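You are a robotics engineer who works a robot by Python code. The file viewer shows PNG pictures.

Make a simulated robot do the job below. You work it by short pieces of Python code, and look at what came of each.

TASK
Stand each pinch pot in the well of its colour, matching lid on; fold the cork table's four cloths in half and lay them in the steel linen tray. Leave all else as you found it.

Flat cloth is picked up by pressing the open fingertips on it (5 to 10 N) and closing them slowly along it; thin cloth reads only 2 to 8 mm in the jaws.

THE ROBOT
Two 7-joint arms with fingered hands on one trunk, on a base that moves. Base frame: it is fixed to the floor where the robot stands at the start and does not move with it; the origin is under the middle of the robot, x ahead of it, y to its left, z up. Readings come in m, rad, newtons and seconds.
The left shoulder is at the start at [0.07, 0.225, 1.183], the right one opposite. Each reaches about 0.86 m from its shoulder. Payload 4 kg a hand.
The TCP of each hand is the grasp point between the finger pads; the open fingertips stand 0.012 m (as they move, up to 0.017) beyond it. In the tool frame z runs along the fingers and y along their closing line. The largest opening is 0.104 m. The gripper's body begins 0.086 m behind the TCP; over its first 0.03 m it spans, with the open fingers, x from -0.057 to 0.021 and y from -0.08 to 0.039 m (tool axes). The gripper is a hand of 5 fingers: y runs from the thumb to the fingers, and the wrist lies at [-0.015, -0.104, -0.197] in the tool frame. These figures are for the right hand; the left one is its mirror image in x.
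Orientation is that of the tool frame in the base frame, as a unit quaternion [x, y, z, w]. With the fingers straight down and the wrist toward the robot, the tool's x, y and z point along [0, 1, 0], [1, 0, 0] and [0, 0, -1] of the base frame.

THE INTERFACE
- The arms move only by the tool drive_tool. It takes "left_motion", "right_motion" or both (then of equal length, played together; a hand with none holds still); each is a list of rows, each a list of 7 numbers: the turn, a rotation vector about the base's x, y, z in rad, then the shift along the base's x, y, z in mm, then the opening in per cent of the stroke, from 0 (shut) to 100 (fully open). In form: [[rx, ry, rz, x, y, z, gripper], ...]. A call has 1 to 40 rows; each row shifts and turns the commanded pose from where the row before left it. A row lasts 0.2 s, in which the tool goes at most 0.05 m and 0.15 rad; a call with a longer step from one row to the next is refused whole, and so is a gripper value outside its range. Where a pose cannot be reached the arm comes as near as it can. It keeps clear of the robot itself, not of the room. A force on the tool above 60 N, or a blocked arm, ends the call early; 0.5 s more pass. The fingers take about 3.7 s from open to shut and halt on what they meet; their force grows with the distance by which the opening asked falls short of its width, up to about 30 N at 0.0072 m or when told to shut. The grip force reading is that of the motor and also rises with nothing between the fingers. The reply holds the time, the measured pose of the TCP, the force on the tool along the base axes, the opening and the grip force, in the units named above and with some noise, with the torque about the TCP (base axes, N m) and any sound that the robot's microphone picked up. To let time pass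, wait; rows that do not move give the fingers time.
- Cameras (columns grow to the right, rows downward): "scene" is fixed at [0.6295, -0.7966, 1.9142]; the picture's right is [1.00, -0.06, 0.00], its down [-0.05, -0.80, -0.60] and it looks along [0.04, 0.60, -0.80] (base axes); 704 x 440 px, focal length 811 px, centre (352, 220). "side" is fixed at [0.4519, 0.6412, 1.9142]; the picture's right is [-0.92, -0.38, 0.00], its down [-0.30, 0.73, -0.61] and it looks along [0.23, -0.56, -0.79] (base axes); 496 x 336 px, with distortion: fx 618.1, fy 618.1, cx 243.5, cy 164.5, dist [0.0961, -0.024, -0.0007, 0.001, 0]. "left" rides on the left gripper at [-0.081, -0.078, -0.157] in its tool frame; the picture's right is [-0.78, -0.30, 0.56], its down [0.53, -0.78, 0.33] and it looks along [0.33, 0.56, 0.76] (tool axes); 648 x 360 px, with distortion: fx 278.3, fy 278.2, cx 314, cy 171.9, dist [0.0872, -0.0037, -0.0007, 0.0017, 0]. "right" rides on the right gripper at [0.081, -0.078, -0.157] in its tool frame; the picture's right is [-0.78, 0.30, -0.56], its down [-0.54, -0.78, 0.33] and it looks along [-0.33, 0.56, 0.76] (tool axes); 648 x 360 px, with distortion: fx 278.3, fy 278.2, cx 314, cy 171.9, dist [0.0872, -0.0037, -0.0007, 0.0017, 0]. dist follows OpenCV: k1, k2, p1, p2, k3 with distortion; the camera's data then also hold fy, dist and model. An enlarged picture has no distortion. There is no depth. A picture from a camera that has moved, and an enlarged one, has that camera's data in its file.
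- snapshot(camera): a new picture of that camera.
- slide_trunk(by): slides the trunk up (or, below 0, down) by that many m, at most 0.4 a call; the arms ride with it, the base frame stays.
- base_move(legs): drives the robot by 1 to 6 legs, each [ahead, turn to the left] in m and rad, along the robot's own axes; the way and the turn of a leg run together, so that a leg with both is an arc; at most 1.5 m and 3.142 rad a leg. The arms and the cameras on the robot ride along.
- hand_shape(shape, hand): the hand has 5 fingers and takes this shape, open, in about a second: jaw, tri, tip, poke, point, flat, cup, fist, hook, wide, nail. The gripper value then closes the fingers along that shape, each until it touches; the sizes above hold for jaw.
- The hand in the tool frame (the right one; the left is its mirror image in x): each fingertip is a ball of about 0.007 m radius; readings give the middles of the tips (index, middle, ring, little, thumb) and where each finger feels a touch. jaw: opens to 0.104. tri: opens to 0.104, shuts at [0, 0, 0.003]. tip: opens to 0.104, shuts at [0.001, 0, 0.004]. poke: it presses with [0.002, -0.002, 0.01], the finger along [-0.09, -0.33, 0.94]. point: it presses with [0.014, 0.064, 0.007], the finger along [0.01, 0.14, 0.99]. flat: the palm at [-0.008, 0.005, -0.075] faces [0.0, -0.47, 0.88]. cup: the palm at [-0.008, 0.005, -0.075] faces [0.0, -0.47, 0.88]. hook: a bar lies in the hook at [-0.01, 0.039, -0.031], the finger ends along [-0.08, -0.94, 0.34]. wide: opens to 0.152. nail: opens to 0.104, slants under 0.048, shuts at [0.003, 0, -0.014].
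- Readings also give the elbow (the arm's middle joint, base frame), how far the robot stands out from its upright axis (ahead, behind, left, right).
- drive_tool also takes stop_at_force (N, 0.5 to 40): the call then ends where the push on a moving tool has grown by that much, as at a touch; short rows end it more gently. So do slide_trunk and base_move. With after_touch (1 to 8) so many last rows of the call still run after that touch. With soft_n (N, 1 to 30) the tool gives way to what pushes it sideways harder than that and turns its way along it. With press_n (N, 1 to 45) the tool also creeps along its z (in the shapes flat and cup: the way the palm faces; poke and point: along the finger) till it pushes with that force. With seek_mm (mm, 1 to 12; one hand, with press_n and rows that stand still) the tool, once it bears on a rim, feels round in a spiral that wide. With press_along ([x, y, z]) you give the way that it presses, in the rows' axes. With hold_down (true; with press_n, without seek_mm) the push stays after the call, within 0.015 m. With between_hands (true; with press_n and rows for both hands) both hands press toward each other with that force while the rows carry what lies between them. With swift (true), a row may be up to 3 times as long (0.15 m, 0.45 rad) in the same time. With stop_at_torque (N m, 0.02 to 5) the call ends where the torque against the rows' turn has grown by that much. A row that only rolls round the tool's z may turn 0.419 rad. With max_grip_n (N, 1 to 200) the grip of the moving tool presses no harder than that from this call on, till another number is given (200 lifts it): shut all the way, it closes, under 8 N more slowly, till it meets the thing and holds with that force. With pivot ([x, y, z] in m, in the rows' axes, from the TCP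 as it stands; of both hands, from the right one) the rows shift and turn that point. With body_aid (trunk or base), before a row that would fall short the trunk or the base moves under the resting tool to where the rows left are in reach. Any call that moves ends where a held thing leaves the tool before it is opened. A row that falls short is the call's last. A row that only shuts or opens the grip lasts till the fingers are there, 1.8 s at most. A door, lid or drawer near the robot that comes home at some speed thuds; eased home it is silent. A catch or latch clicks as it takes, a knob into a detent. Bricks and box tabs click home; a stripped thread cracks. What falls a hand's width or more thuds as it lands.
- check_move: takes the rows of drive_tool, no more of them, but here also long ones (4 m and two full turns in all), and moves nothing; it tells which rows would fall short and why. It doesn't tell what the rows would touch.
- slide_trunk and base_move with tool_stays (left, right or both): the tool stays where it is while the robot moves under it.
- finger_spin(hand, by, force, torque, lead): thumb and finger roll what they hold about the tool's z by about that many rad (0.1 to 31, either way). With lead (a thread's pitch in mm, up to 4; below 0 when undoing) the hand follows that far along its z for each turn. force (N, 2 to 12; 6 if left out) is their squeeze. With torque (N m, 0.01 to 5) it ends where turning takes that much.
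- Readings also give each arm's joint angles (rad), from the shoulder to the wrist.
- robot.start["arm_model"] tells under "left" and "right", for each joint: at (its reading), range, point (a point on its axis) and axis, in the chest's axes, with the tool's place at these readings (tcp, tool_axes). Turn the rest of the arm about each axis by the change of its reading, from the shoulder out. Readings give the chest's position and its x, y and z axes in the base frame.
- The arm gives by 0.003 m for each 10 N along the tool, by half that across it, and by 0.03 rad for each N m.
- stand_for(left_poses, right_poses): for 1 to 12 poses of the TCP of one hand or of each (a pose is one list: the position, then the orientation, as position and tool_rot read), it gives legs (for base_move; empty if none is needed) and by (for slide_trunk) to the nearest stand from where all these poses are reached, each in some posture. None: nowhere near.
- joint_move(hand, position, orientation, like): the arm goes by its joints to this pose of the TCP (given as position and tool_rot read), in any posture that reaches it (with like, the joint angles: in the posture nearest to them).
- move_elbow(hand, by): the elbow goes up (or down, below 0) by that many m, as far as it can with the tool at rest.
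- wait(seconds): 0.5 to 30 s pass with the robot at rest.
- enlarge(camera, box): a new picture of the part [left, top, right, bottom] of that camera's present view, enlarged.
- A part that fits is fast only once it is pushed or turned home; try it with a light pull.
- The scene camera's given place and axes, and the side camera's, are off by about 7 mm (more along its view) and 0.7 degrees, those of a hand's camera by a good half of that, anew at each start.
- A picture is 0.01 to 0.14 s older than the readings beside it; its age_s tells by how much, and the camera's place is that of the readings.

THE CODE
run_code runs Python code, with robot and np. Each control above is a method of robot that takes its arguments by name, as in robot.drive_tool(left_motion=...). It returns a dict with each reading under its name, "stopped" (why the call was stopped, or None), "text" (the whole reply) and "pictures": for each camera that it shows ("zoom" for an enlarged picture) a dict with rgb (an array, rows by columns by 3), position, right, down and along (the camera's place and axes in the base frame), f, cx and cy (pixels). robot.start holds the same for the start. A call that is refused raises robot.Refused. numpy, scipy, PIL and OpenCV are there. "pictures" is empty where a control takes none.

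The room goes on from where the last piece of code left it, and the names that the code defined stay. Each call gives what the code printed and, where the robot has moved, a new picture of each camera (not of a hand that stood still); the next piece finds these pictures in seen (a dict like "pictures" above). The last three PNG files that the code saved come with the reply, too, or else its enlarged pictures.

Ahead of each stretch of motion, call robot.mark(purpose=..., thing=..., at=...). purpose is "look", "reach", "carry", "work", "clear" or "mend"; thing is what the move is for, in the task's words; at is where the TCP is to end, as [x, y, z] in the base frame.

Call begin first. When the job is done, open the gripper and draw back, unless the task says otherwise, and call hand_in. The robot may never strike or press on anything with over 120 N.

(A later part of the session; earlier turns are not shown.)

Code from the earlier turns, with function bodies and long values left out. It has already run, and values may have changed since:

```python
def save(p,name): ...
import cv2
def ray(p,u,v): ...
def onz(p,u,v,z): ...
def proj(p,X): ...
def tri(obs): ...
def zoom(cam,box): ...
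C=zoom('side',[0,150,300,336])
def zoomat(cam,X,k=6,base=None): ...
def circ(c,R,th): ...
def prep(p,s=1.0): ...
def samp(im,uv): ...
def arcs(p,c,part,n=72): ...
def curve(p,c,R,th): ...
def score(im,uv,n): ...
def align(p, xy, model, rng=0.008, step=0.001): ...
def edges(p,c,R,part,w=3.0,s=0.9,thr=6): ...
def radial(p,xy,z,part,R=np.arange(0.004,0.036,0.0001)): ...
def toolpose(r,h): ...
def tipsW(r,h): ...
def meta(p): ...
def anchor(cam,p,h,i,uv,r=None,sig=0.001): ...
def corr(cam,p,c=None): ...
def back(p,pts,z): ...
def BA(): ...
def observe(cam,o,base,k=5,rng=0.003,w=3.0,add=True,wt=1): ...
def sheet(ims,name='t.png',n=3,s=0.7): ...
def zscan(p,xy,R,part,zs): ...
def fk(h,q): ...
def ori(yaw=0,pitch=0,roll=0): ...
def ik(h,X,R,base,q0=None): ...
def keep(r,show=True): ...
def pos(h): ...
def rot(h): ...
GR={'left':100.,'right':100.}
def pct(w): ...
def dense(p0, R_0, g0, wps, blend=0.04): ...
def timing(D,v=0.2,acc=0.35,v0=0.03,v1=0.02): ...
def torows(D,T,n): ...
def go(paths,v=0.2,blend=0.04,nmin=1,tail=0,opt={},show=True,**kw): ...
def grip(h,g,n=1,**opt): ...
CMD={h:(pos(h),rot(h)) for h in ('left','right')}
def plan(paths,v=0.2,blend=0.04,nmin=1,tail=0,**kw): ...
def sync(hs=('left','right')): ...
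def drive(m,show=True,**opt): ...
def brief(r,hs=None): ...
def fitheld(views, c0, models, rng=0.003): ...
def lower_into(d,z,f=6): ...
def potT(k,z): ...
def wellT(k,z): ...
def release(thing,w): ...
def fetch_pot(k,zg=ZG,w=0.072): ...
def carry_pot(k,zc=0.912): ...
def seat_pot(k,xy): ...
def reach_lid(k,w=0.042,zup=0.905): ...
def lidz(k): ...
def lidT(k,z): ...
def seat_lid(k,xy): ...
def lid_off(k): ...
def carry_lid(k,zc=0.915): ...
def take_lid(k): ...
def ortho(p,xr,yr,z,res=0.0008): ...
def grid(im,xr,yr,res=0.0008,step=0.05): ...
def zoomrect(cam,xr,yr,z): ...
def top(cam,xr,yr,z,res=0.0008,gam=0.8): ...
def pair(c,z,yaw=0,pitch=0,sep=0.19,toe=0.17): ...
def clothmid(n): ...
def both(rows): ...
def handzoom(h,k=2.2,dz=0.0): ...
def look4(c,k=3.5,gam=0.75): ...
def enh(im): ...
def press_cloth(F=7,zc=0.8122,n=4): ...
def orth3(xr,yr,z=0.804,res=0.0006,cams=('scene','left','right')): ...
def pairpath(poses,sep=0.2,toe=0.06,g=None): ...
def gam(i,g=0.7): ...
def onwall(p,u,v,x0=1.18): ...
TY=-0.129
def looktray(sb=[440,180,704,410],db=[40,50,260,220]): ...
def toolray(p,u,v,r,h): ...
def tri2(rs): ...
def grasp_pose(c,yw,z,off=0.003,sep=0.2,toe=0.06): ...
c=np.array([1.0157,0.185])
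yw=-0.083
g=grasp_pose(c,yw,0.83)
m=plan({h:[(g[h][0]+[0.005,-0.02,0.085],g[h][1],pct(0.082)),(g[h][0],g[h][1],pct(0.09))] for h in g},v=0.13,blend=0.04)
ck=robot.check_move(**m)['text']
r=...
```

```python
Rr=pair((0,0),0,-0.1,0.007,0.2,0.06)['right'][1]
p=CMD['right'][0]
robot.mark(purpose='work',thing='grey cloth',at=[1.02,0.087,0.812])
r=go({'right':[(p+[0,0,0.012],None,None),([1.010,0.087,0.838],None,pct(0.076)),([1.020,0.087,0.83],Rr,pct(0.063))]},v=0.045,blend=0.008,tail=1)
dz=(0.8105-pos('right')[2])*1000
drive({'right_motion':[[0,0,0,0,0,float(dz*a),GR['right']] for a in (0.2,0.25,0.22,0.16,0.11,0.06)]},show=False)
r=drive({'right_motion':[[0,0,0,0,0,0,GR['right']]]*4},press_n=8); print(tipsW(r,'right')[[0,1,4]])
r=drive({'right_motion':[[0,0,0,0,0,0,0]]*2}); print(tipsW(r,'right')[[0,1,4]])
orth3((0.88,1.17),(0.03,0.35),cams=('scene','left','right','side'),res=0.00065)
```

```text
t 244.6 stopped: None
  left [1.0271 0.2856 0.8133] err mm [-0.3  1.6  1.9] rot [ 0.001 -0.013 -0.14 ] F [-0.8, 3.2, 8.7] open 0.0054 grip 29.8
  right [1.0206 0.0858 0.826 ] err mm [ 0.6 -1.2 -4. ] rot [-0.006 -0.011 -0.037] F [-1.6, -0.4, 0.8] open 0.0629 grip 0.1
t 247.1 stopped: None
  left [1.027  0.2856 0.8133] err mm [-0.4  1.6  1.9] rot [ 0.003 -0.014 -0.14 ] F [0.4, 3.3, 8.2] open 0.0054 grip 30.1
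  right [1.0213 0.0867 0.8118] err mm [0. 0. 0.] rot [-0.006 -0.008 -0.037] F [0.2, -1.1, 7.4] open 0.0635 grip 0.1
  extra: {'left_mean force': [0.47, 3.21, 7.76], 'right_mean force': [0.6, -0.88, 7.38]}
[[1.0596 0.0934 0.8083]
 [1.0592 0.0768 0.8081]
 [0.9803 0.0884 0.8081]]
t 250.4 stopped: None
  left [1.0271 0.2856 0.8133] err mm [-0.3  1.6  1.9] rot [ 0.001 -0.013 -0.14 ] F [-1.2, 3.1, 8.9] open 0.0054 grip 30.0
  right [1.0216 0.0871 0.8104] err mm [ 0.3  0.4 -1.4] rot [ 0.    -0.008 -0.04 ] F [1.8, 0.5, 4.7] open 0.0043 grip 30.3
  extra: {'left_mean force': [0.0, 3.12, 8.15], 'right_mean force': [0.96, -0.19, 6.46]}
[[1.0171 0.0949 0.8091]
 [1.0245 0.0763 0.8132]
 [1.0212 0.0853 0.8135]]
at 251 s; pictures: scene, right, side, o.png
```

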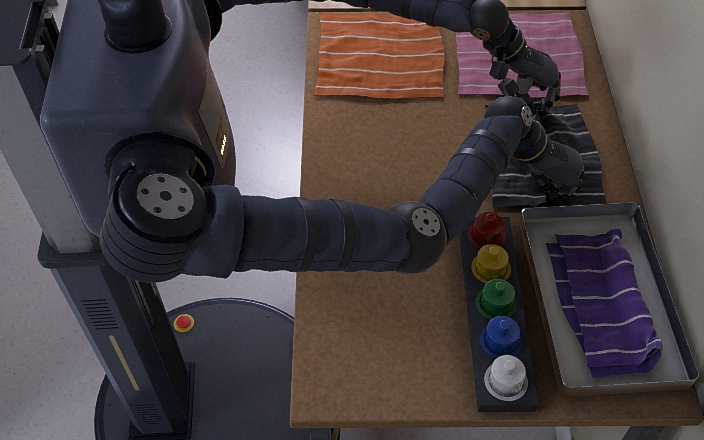

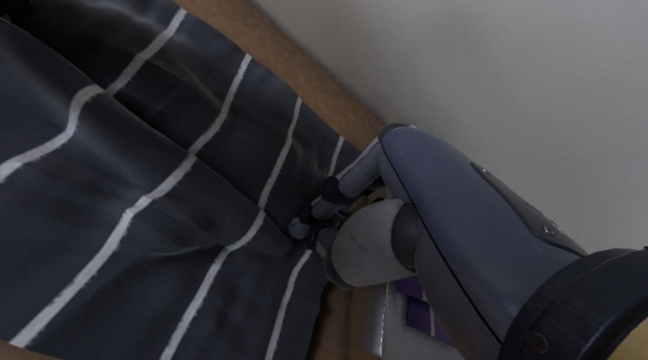

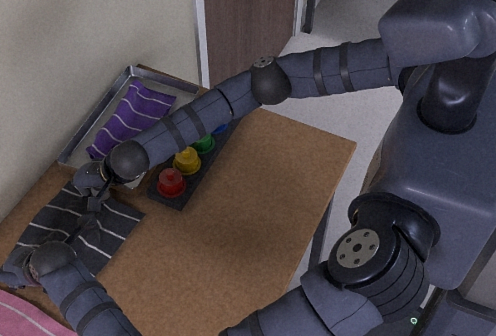

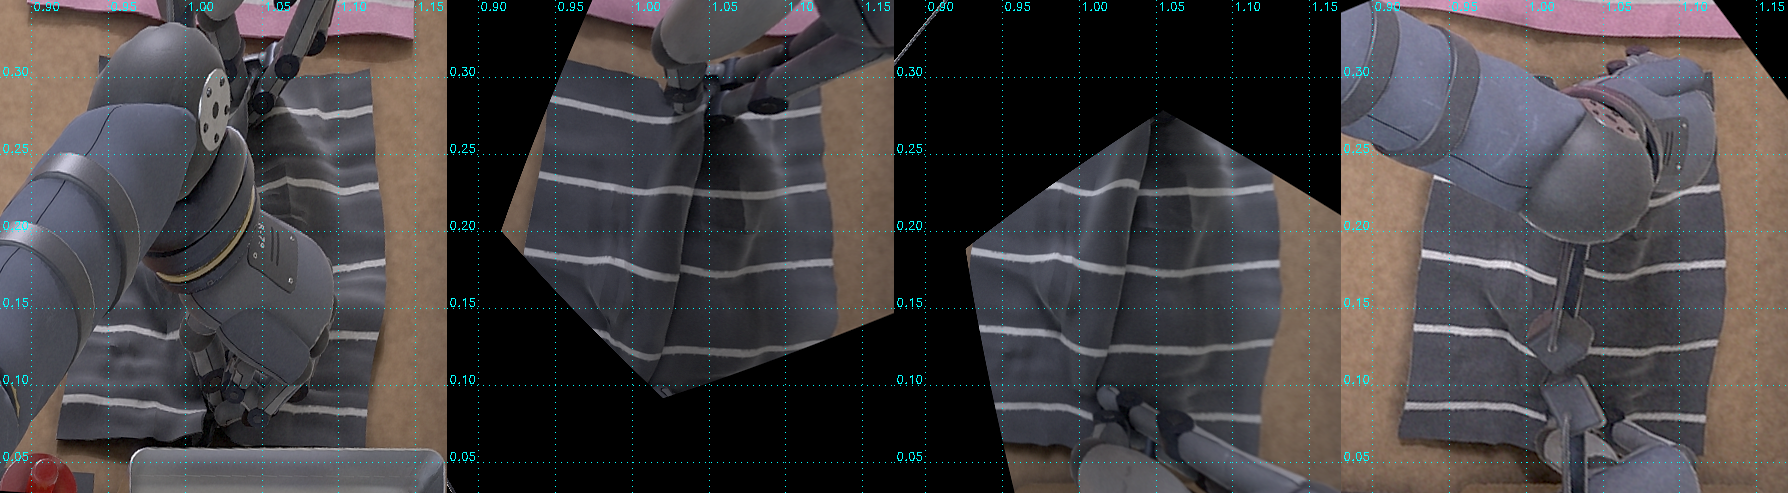

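```python
sync()
cc=(pos('left')+pos('right'))/2; d=pos('left')-pos('right'); yw=np.arctan2(-d[0],d[1]); print(cc,yw,np.linalg.norm(d))
robot.mark(purpose='work',thing='grey cloth',at=[1.0,0.06,0.97])
m=plan({h:[(CMD[h][0]+[0,0,0.10],None,None),(P[0],P[1],None)] for h,P in pair((1.0,0.16),0.975,0,0.2,0.2,0.06).items()},v=0.09,blend=0.04,acc=0.15)
ck=robot.check_move(**m)['text']; assert 'every row is in reach' in ck,ck
r=drive(m); print(tipsW(r,'left')[[0,1,4]],tipsW(r,'right')[[0,1,4]])
Ha=corr('scene',zoom('scene',[460,100,640,260])); Hb=corr('side',zoom('side',[0,140,200,310]))
Hl=corr('left',zoom('left',[230,0,648,360])); Hr=corr('right',zoom('right',[0,0,400,360]))
sheet([gam(p['rgb'],0.55) for p in (Ha,Hb,Hl,Hr)],n=2,s=1)
```

```text
[1.0244 0.1864 0.8118] -0.027700721191171 0.1985973564778746
t 252.0 stopped: stopped in row 4 (right hand): the held thing left the tool; the commanded pose is now the measured one
  left [1.0267 0.2831 0.8568] err mm [0. 0. 0.] rot [ 0.003 -0.003 -0.143] F [-0.1, 1.0, -1.9] open 0.0035 grip 29.8
  right [1.0222 0.0855 0.8584] err mm [0. 0. 0.] rot [-0.001 -0.007 -0.042] F [0.0, -0.3, -0.1] open 0.0 grip 29.7
  extra: {'stopped in row 4 (right hand)': 'the held thing left the tool; the commanded pose is now the measured one'}
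[[1.0389 0.2716 0.8511]
 [1.034  0.2911 0.8586]
 [1.0291 0.2784 0.8588]] [[1.0189 0.0924 0.8565]
 [1.0228 0.074  0.8588]
 [1.0235 0.0851 0.8613]]
at 252 s; pictures: scene, right, left, side, t.png
```

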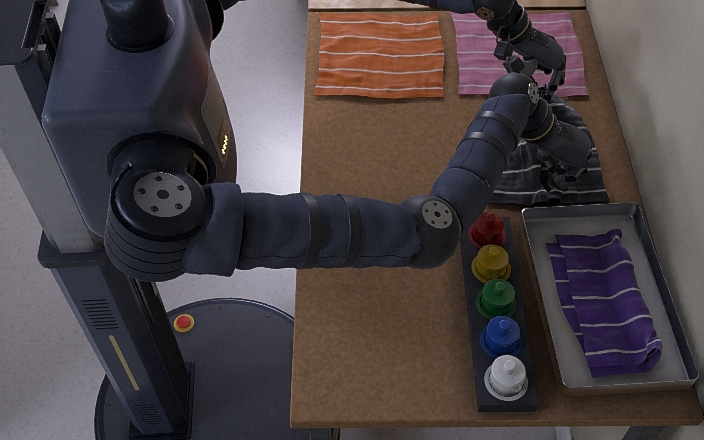

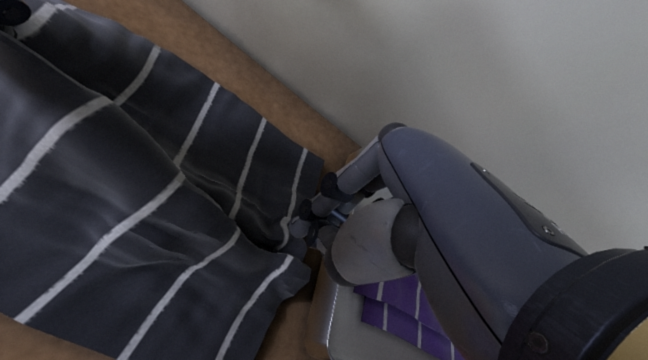

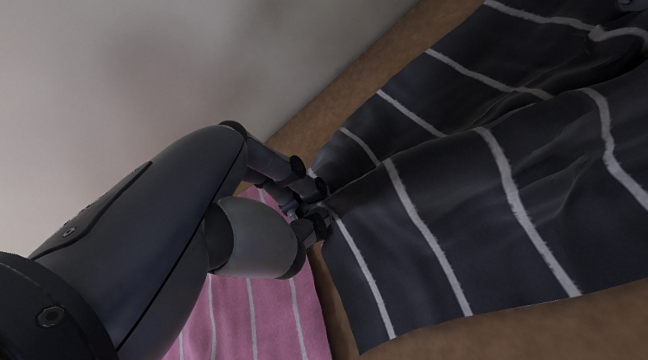

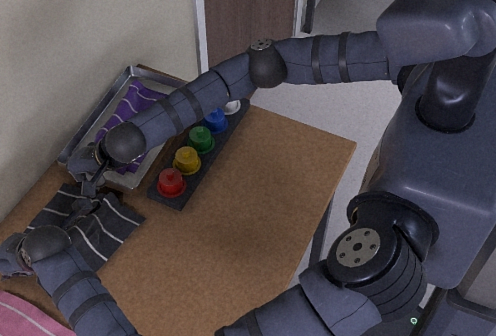

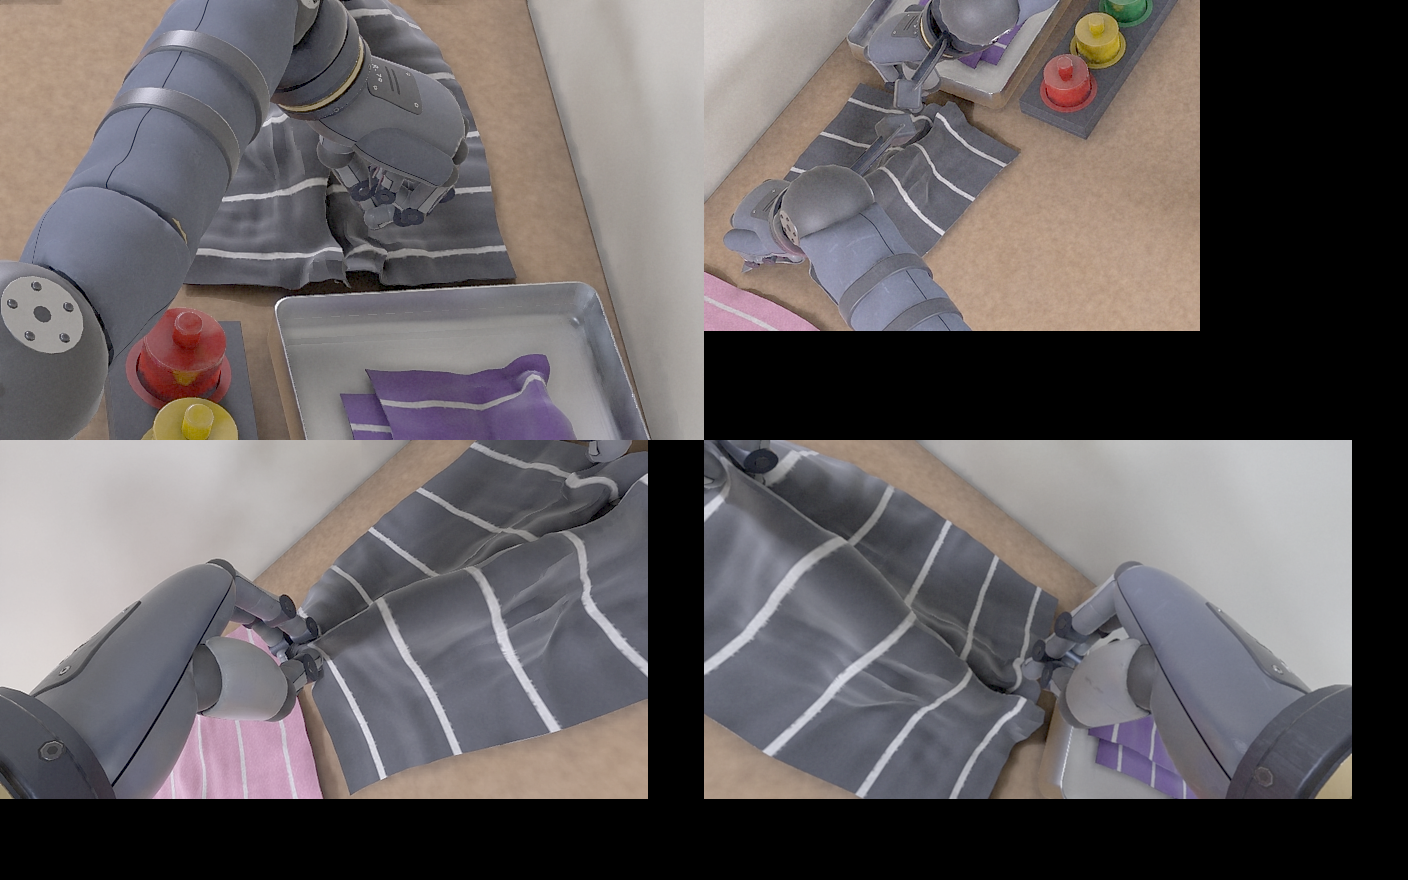

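```python
a=corr('scene',zoom('scene',[490,150,607,223])); b=corr('left',zoom('left',[500,0,648,90])); c2=corr('right',zoom('right',[170,140,370,330])); d2=corr('side',zoom('side',[55,170,145,235]))
sheet([gam(p['rgb'],0.5) for p in (a,b,c2,d2)],n=2,s=1)
orth3((0.88,1.17),(0.03,0.35),cams=('scene','left','right','side'),res=0.00065)
```

```text
at 252 s; pictures: t.png, o.png
```

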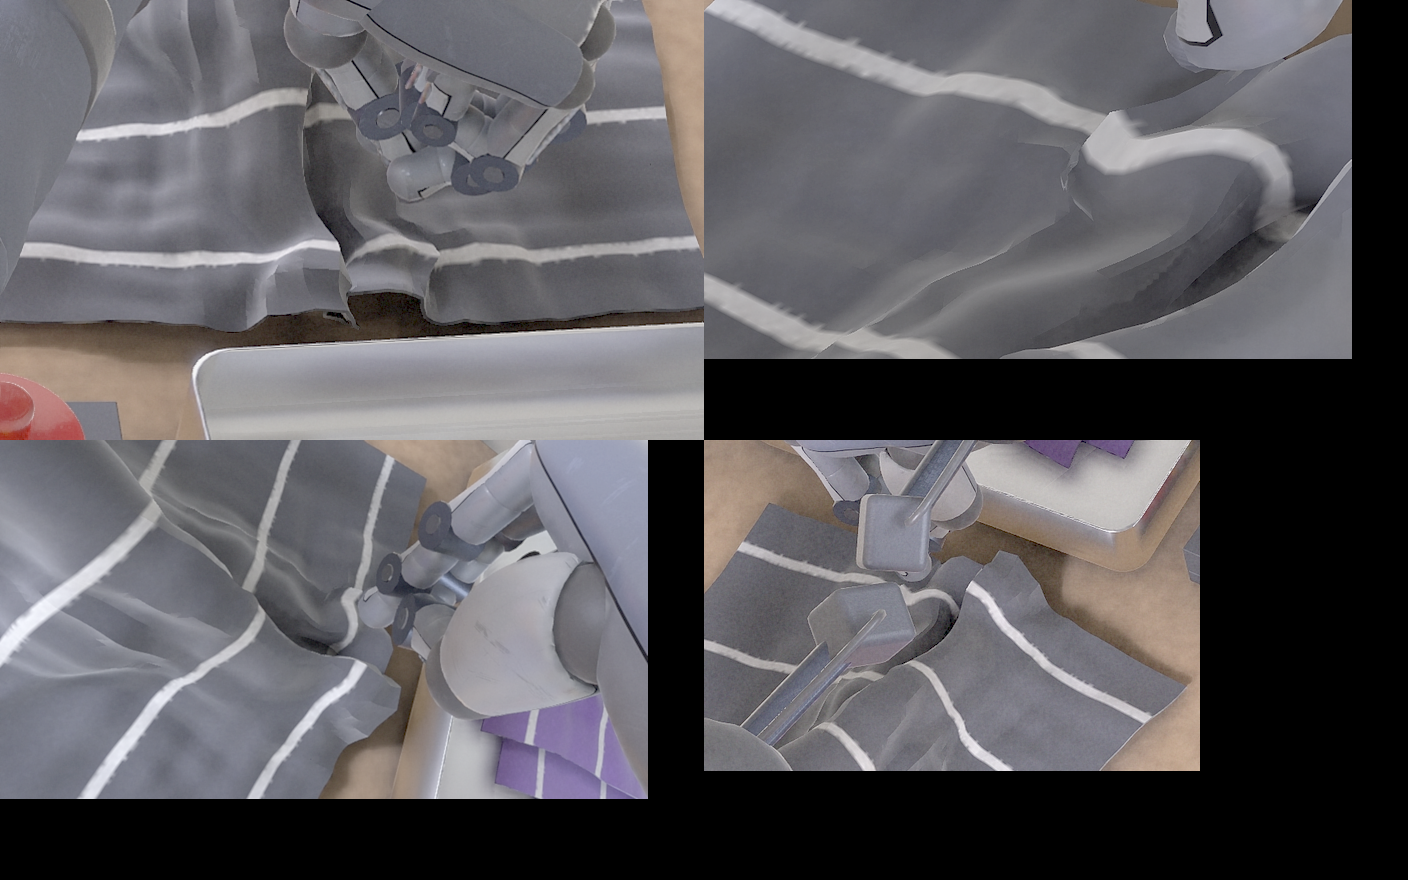

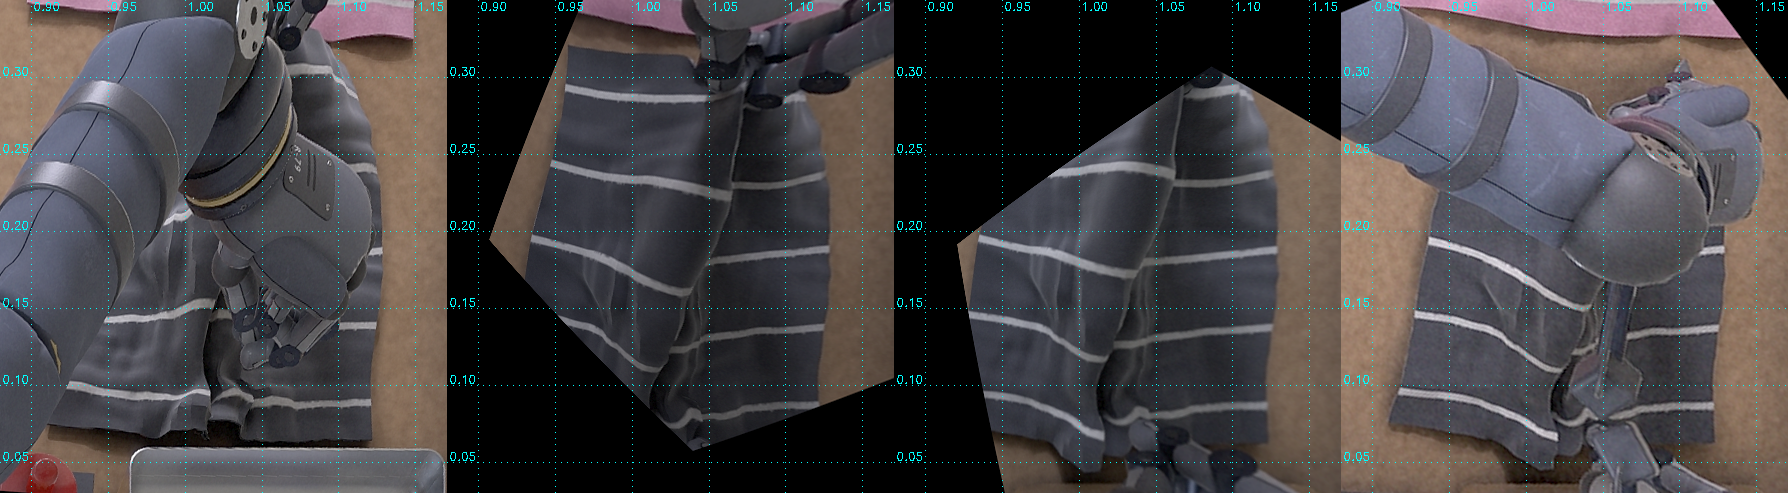

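```python
Rr=pair((0,0),0,-0.1,0.016,0.2,0.06)['right'][1]
GR['right']=0; GR['left']=0
robot.mark(purpose='mend',thing='grey cloth',at=[1.019,0.089,0.812])
r=go({'right':[([1.019,0.089,0.846],Rr,pct(0.066))]},v=0.03,nmin=11,tail=1)
dz=(0.8108-pos('right')[2])*1000
drive({'right_motion':[[0,0,0,0,0,float(dz*a),GR['right']] for a in (0.12,0.19,0.2,0.17,0.13,0.09,0.06,0.04)]},show=False)
r=drive({'right_motion':[[0,0,0,0,0,0,GR['right']]]*4},press_n=8); print(tipsW(r,'right')[[0,1,4]])
orth3((0.88,1.17),(0.03,0.35),cams=('scene','left','right','side'),res=0.00065)
```

```text
t 255.3 stopped: None
  left [1.0268 0.2835 0.8565] err mm [ 0.1  0.4 -0.3] rot [ 0.003 -0.003 -0.143] F [0.0, 1.3, -1.8] open 0.0002 grip 30.0
  right [1.0179 0.089  0.8471] err mm [-1.1  0.   1.1] rot [-0.003 -0.014 -0.04 ] F [0.8, -0.4, 0.7] open 0.0666 grip 0.1
t 258.2 stopped: None
  left [1.0262 0.2833 0.857 ] err mm [-0.5  0.2  0.2] rot [ 0.003 -0.003 -0.143] F [0.0, 0.8, -1.8] open 0.0002 grip 30.0
  right [1.0182 0.089  0.8119] err mm [0. 0. 0.] rot [-0.001 -0.013 -0.04 ] F [0.5, -1.2, 8.1] open 0.0672 grip 0.1
  extra: {'left_mean force': [0.02, 0.78, -1.81], 'right_mean force': [0.18, -0.91, 6.42]}
[[1.0593 0.0962 0.8081]
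 [1.0578 0.0782 0.8083]
 [0.9769 0.0907 0.8084]]
at 258 s; pictures: scene, right, left, side, o.png
```

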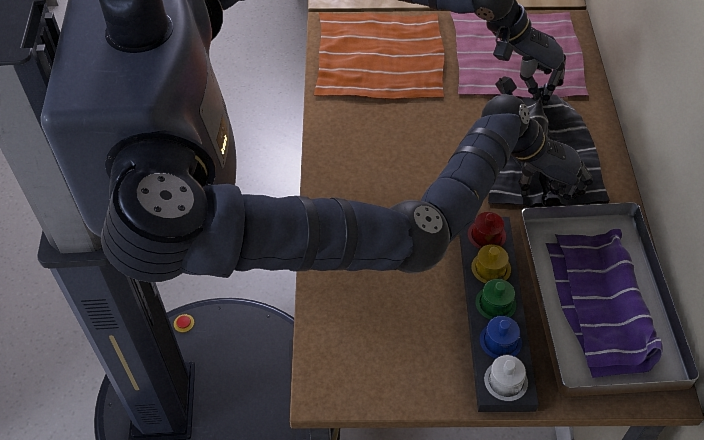

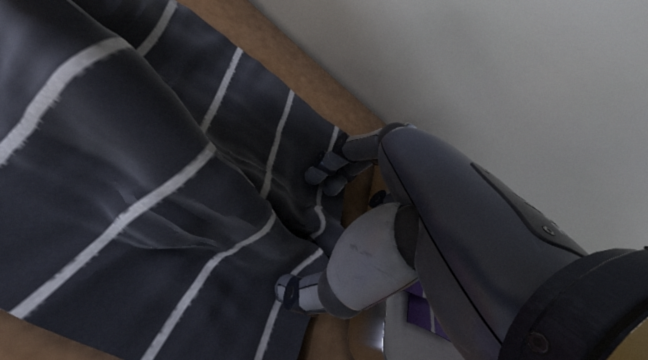

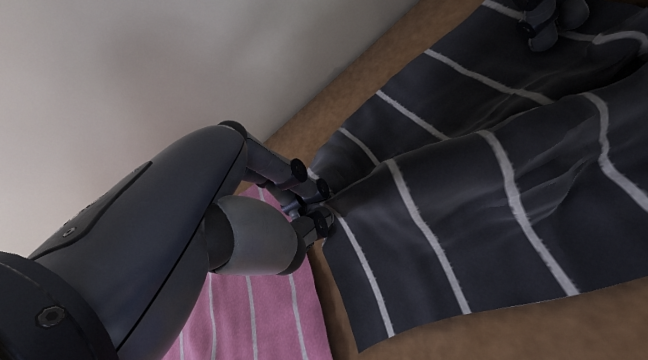

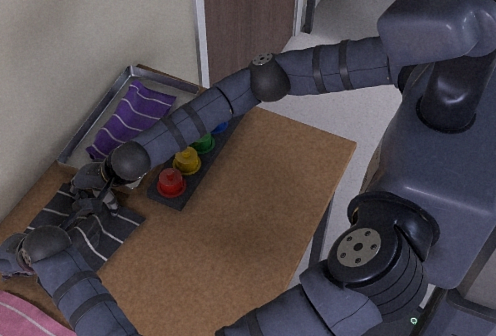

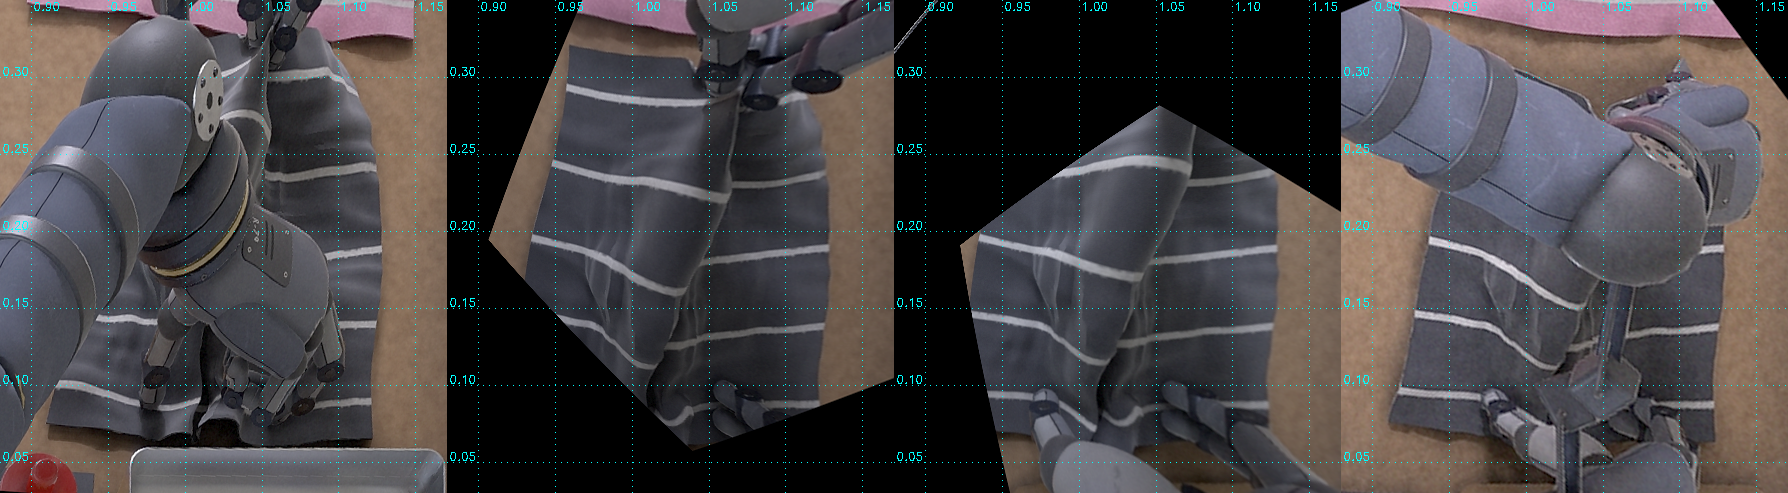

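```python
r=drive({'right_motion':[[0,0,0,0,0,0,0]]*2},max_grip_n=20); print(tipsW(r,'right')[[0,1,4]])
a=corr('scene',zoom('scene',[490,150,607,223])); b=corr('left',zoom('left',[500,0,648,90])); c2=handzoom('right',3)
sheet([gam(p['rgb'],0.5) for p in (a,b,c2)],n=3,s=0.8)
orth3((0.88,1.17),(0.03,0.35),cams=('scene','left','right','side'),res=0.00065)
```

```text
t 261.9 stopped: None
  left [1.0264 0.2836 0.857 ] err mm [-0.3  0.5  0.2] rot [ 0.003 -0.003 -0.143] F [0.2, 0.8, -1.2] open 0.0002 grip 29.9
  right [1.0184 0.089  0.8106] err mm [ 0.2  0.  -1.3] rot [-0.001 -0.016 -0.04 ] F [1.9, -1.0, 4.2] open 0.0078 grip 19.4
  extra: {'left_mean force': [0.06, 0.76, -1.7], 'right_mean force': [1.61, -1.23, 7.07]}
[[1.0193 0.0956 0.8088]
 [1.0175 0.0797 0.8099]
 [1.0042 0.0906 0.809 ]]
at 263 s; pictures: scene, right, side, t.png, o.png
```

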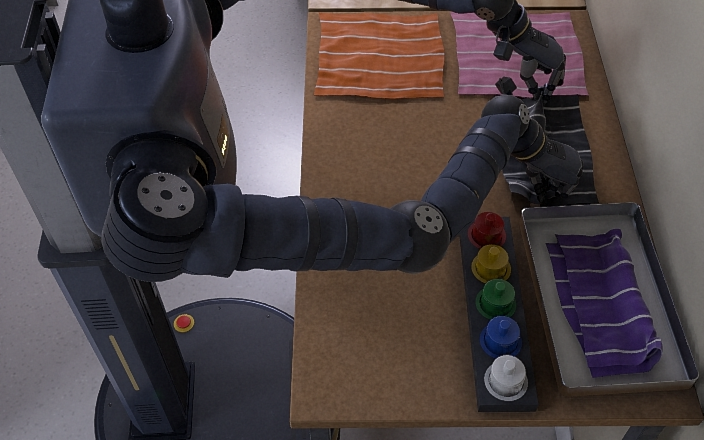

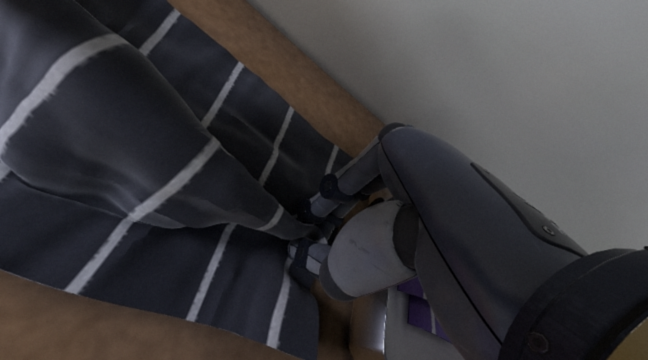

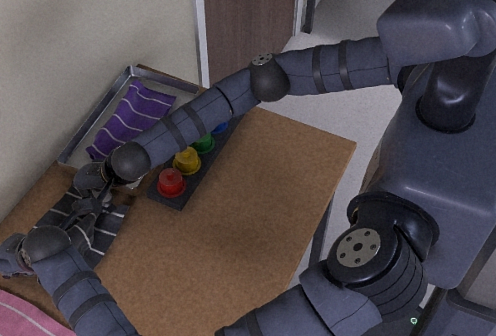

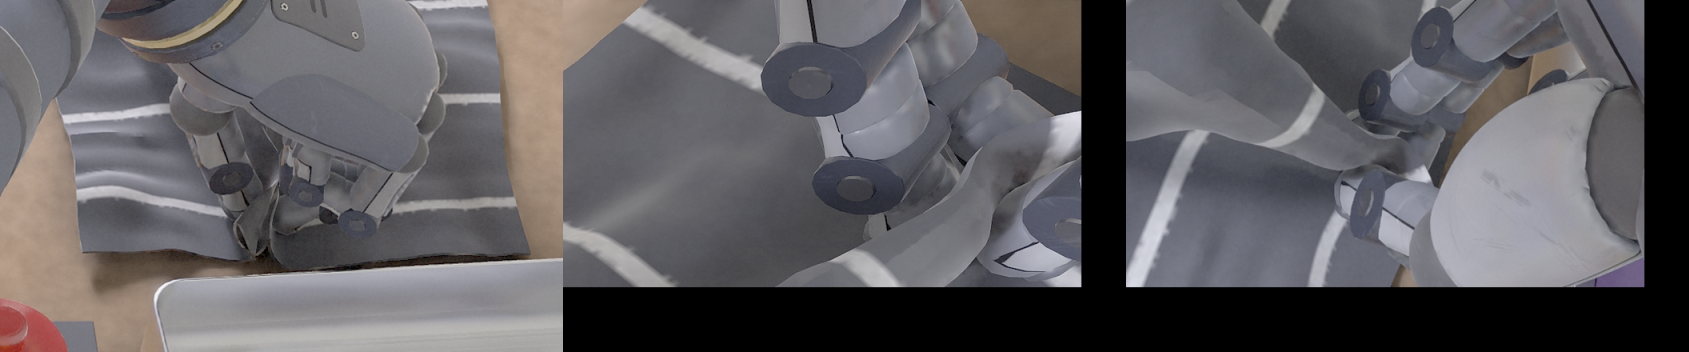

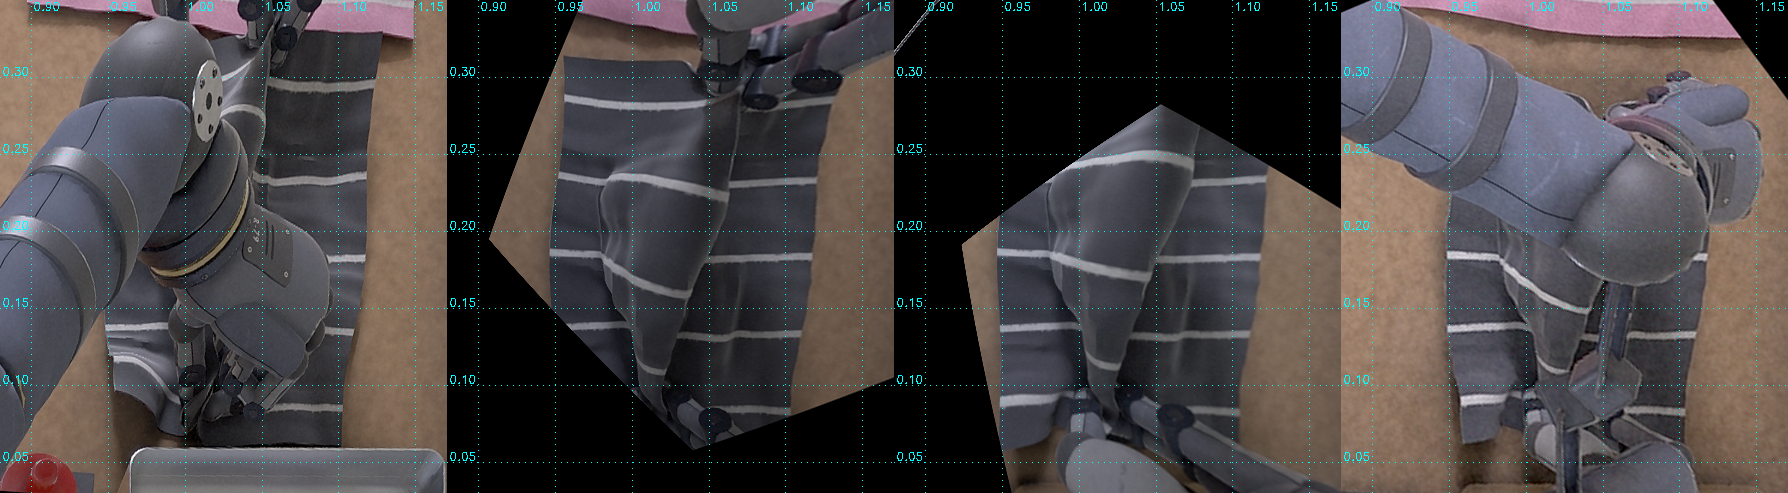

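```python
sync()
robot.mark(purpose='work',thing='grey cloth',at=[1.0,0.06,0.98])
P1=pair((1.02,0.185),0.90,-0.03,0.03,0.198,0.06)
w=pairpath([(1.015,0.17,0.985,0,0.12),(0.975,-0.02,1.0,0,0.22),(0.95,TY,0.995,0,0.25)],sep=0.198)
m=plan({h:[(*P1[h],None)]+w[h] for h in w},v=0.11,blend=0.04,acc=0.12)
ck=robot.check_move(**m)['text']; assert 'every row is in reach' in ck,ck
n=len(m['left_motion']); print(n)
r=drive(m); print(tipsW(r,'left')[[0,1,4]],tipsW(r,'right')[[0,1,4]])
Ha=corr('scene',zoom('scene',[480,220,660,380])); Hb=corr('side',zoom('side',[70,50,250,200]))
Hl=corr('left',zoom('left',[230,0,648,360])); Hr=corr('right',zoom('right',[0,0,400,360]))
sheet([gam(p['rgb'],0.55) for p in (Ha,Hb,Hl,Hr)],n=2,s=1)
```

```text
26
t 268.3 stopped: None
  left [ 0.9504 -0.0309  0.9945] err mm [ 0.4 -0.9 -0.5] rot [ 0.007 -0.251 -0.06 ] F [0.2, 1.9, 1.0] open 0.0 grip 30.3
  right [ 0.9492 -0.2288  0.9919] err mm [-0.8 -0.8 -3.1] rot [-0.009 -0.247  0.061] F [0.9, -1.1, 0.8] open 0.0 grip 19.7
[[ 0.9642 -0.0434  0.9912]
 [ 0.9554 -0.0237  0.9962]
 [ 0.9534 -0.0374  0.9958]] [[ 0.9454 -0.2201  0.9885]
 [ 0.9477 -0.2382  0.9879]
 [ 0.9348 -0.2286  0.9863]]
at 269 s; pictures: scene, right, left, side, t.png
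```

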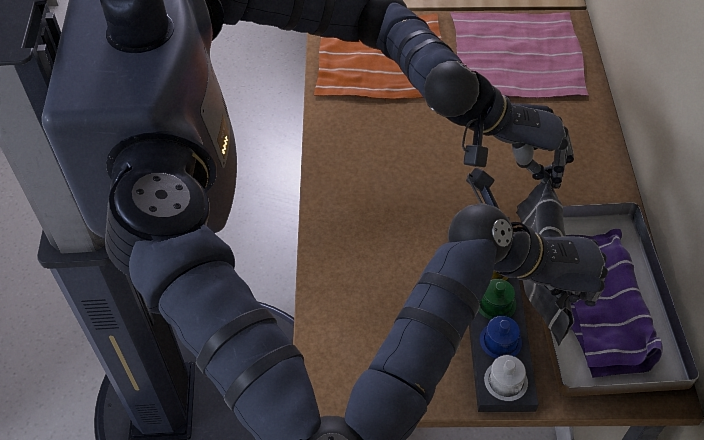

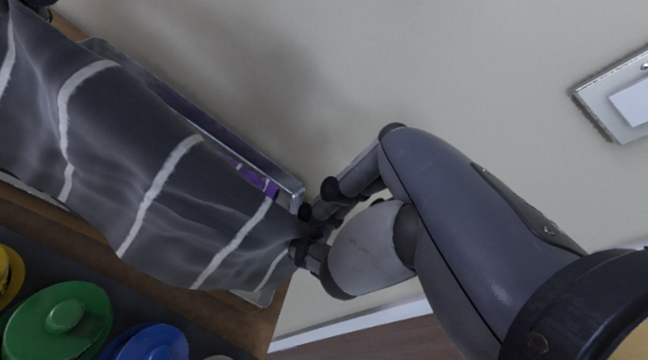

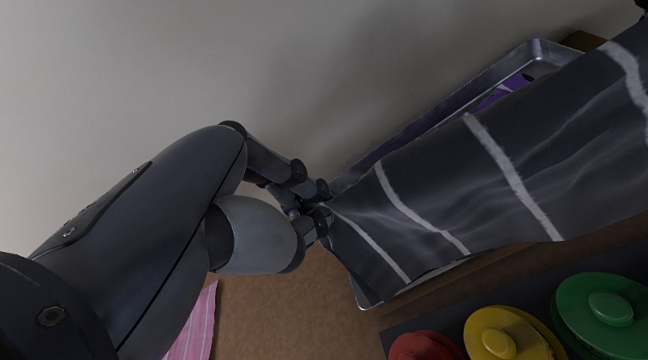

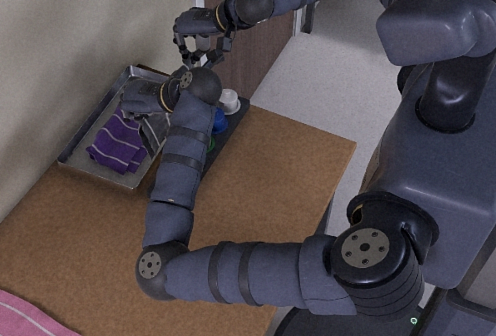

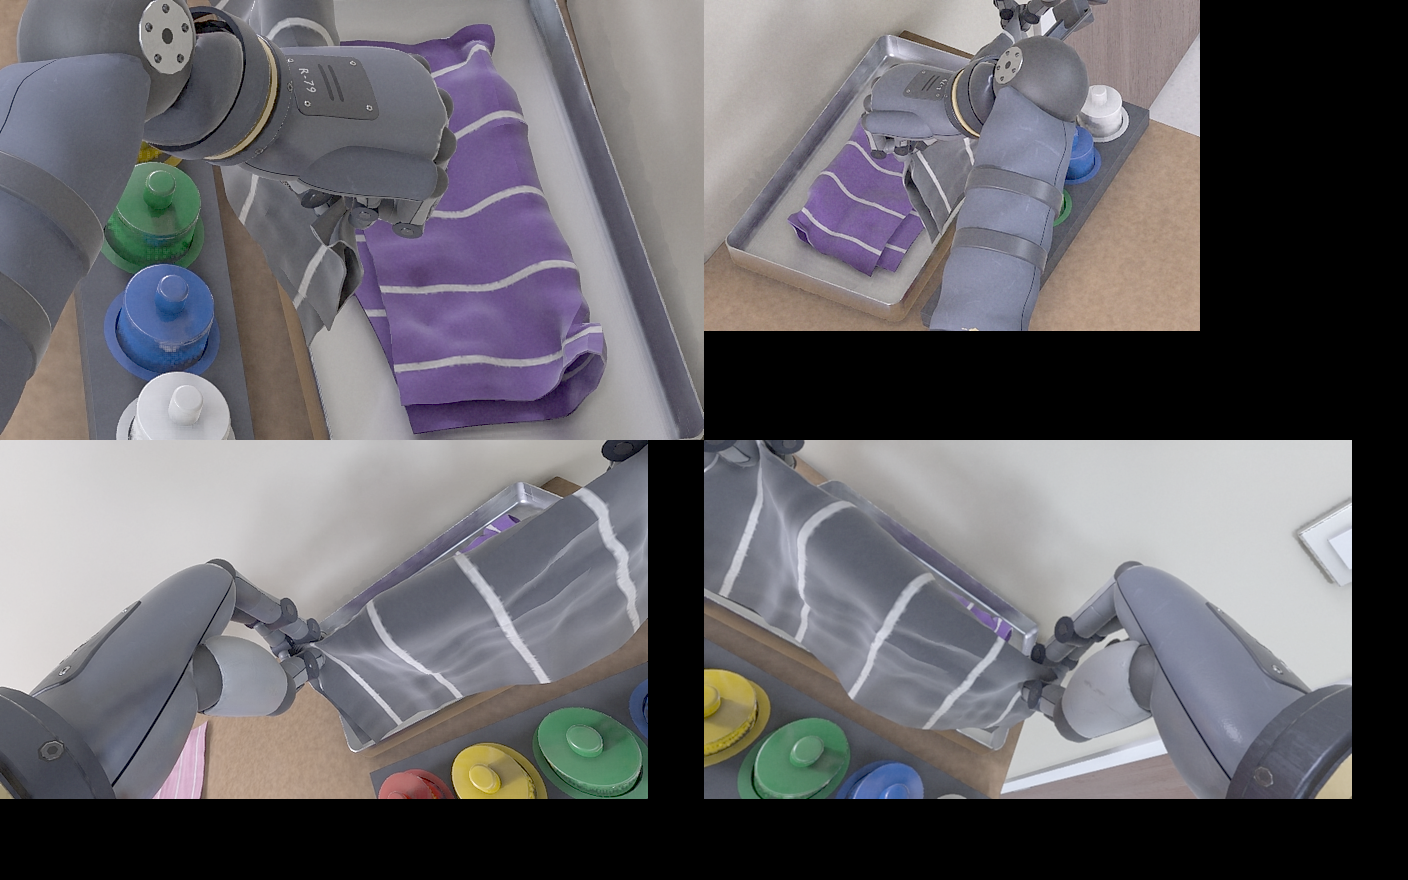

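```python
print(tri([(Ha,329,330),(Hr,303,291)]),tri([(Hb,233,243),(Hl,358,310)]),tri([(Hl,547,243),(Hr,147,258)]))
for z in (0.89,0.90,0.91): print(z,onz(Ha,311,343,z))
a=corr('scene',zoom('scene',[520,280,620,350])); b=corr('side',zoom('side',[120,105,200,165]))
sheet([gam(a['rgb'],0.5),cv2.resize(gam(b['rgb'],0.5),(660,440))],n=2,s=1)
```

```text
(array([ 0.9426, -0.2565,  0.909 ]), [0.0012, 0.0012]) (array([ 0.9253, -0.0054,  0.9029]), [0.0024, 0.0024]) (array([ 0.9109, -0.1423,  0.9039]), [0.0006, 0.0006])
0.89 [ 0.939  -0.2527  0.89  ]
0.9 [ 0.9359 -0.258   0.9   ]
0.91 [ 0.9328 -0.2632  0.91  ]
at 269 s; pictures: t.png
```

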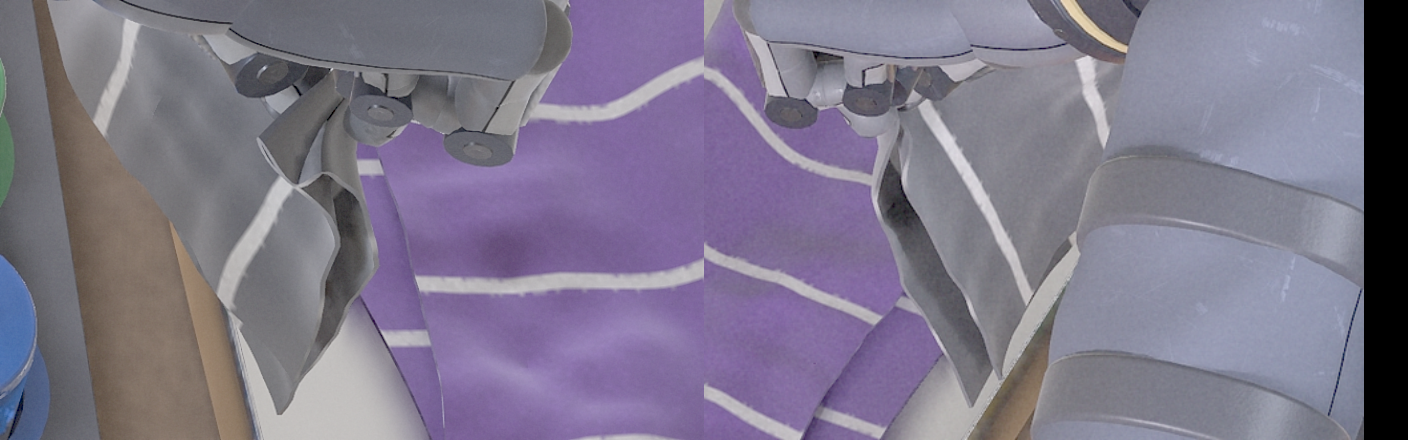

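```python
def sweep(thing,x0,z0,xe,ze,sep=0.198,dxl=0.0,ty=TY):
    robot.mark(purpose='carry',thing=thing,at=[xe,ty-sep/2,ze])
    w=pairpath([(x0,ty,z0+0.03,0,0.25),(x0,ty,z0,0,0.25),(0.985,ty,z0-0.013,0,0.24),(1.012,ty,max(0.877,ze+0.022),0,0.22),(1.042,ty,max(0.861,ze+0.013),0,0.2),(xe-0.016,ty,ze+0.006,0,0.17),(xe,ty,ze,0,0.15)],sep=sep)
    w['left']=[(p+[dxl*min(1,i/4),0,0],R,g) for i,(p,R,g) in enumerate(w['left'])]
    m=plan(w,v=0.07,blend=0.01,acc=0.15)
    ck=robot.check_move(**m)['text']; assert 'every row is in reach' in ck,ck
    return drive(m)
r=sweep('grey cloth',0.954,0.911,1.088,0.842,dxl=-0.008)
looktray([480,190,704,400],[40,50,240,200])
```

```text
t 273.4 stopped: None
  left [ 1.08   -0.0307  0.842 ] err mm [ 0.  -0.7  0. ] rot [ 0.003 -0.15  -0.064] F [-1.1, 0.3, 0.1] open 0.0 grip 30.6
  right [ 1.088  -0.2291  0.8391] err mm [ 0.  -1.1 -2.9] rot [-0.008 -0.156  0.061] F [-0.9, 0.3, 1.0] open 0.0 grip 20.6
at 273 s; pictures: scene, right, left, side, t.png
```

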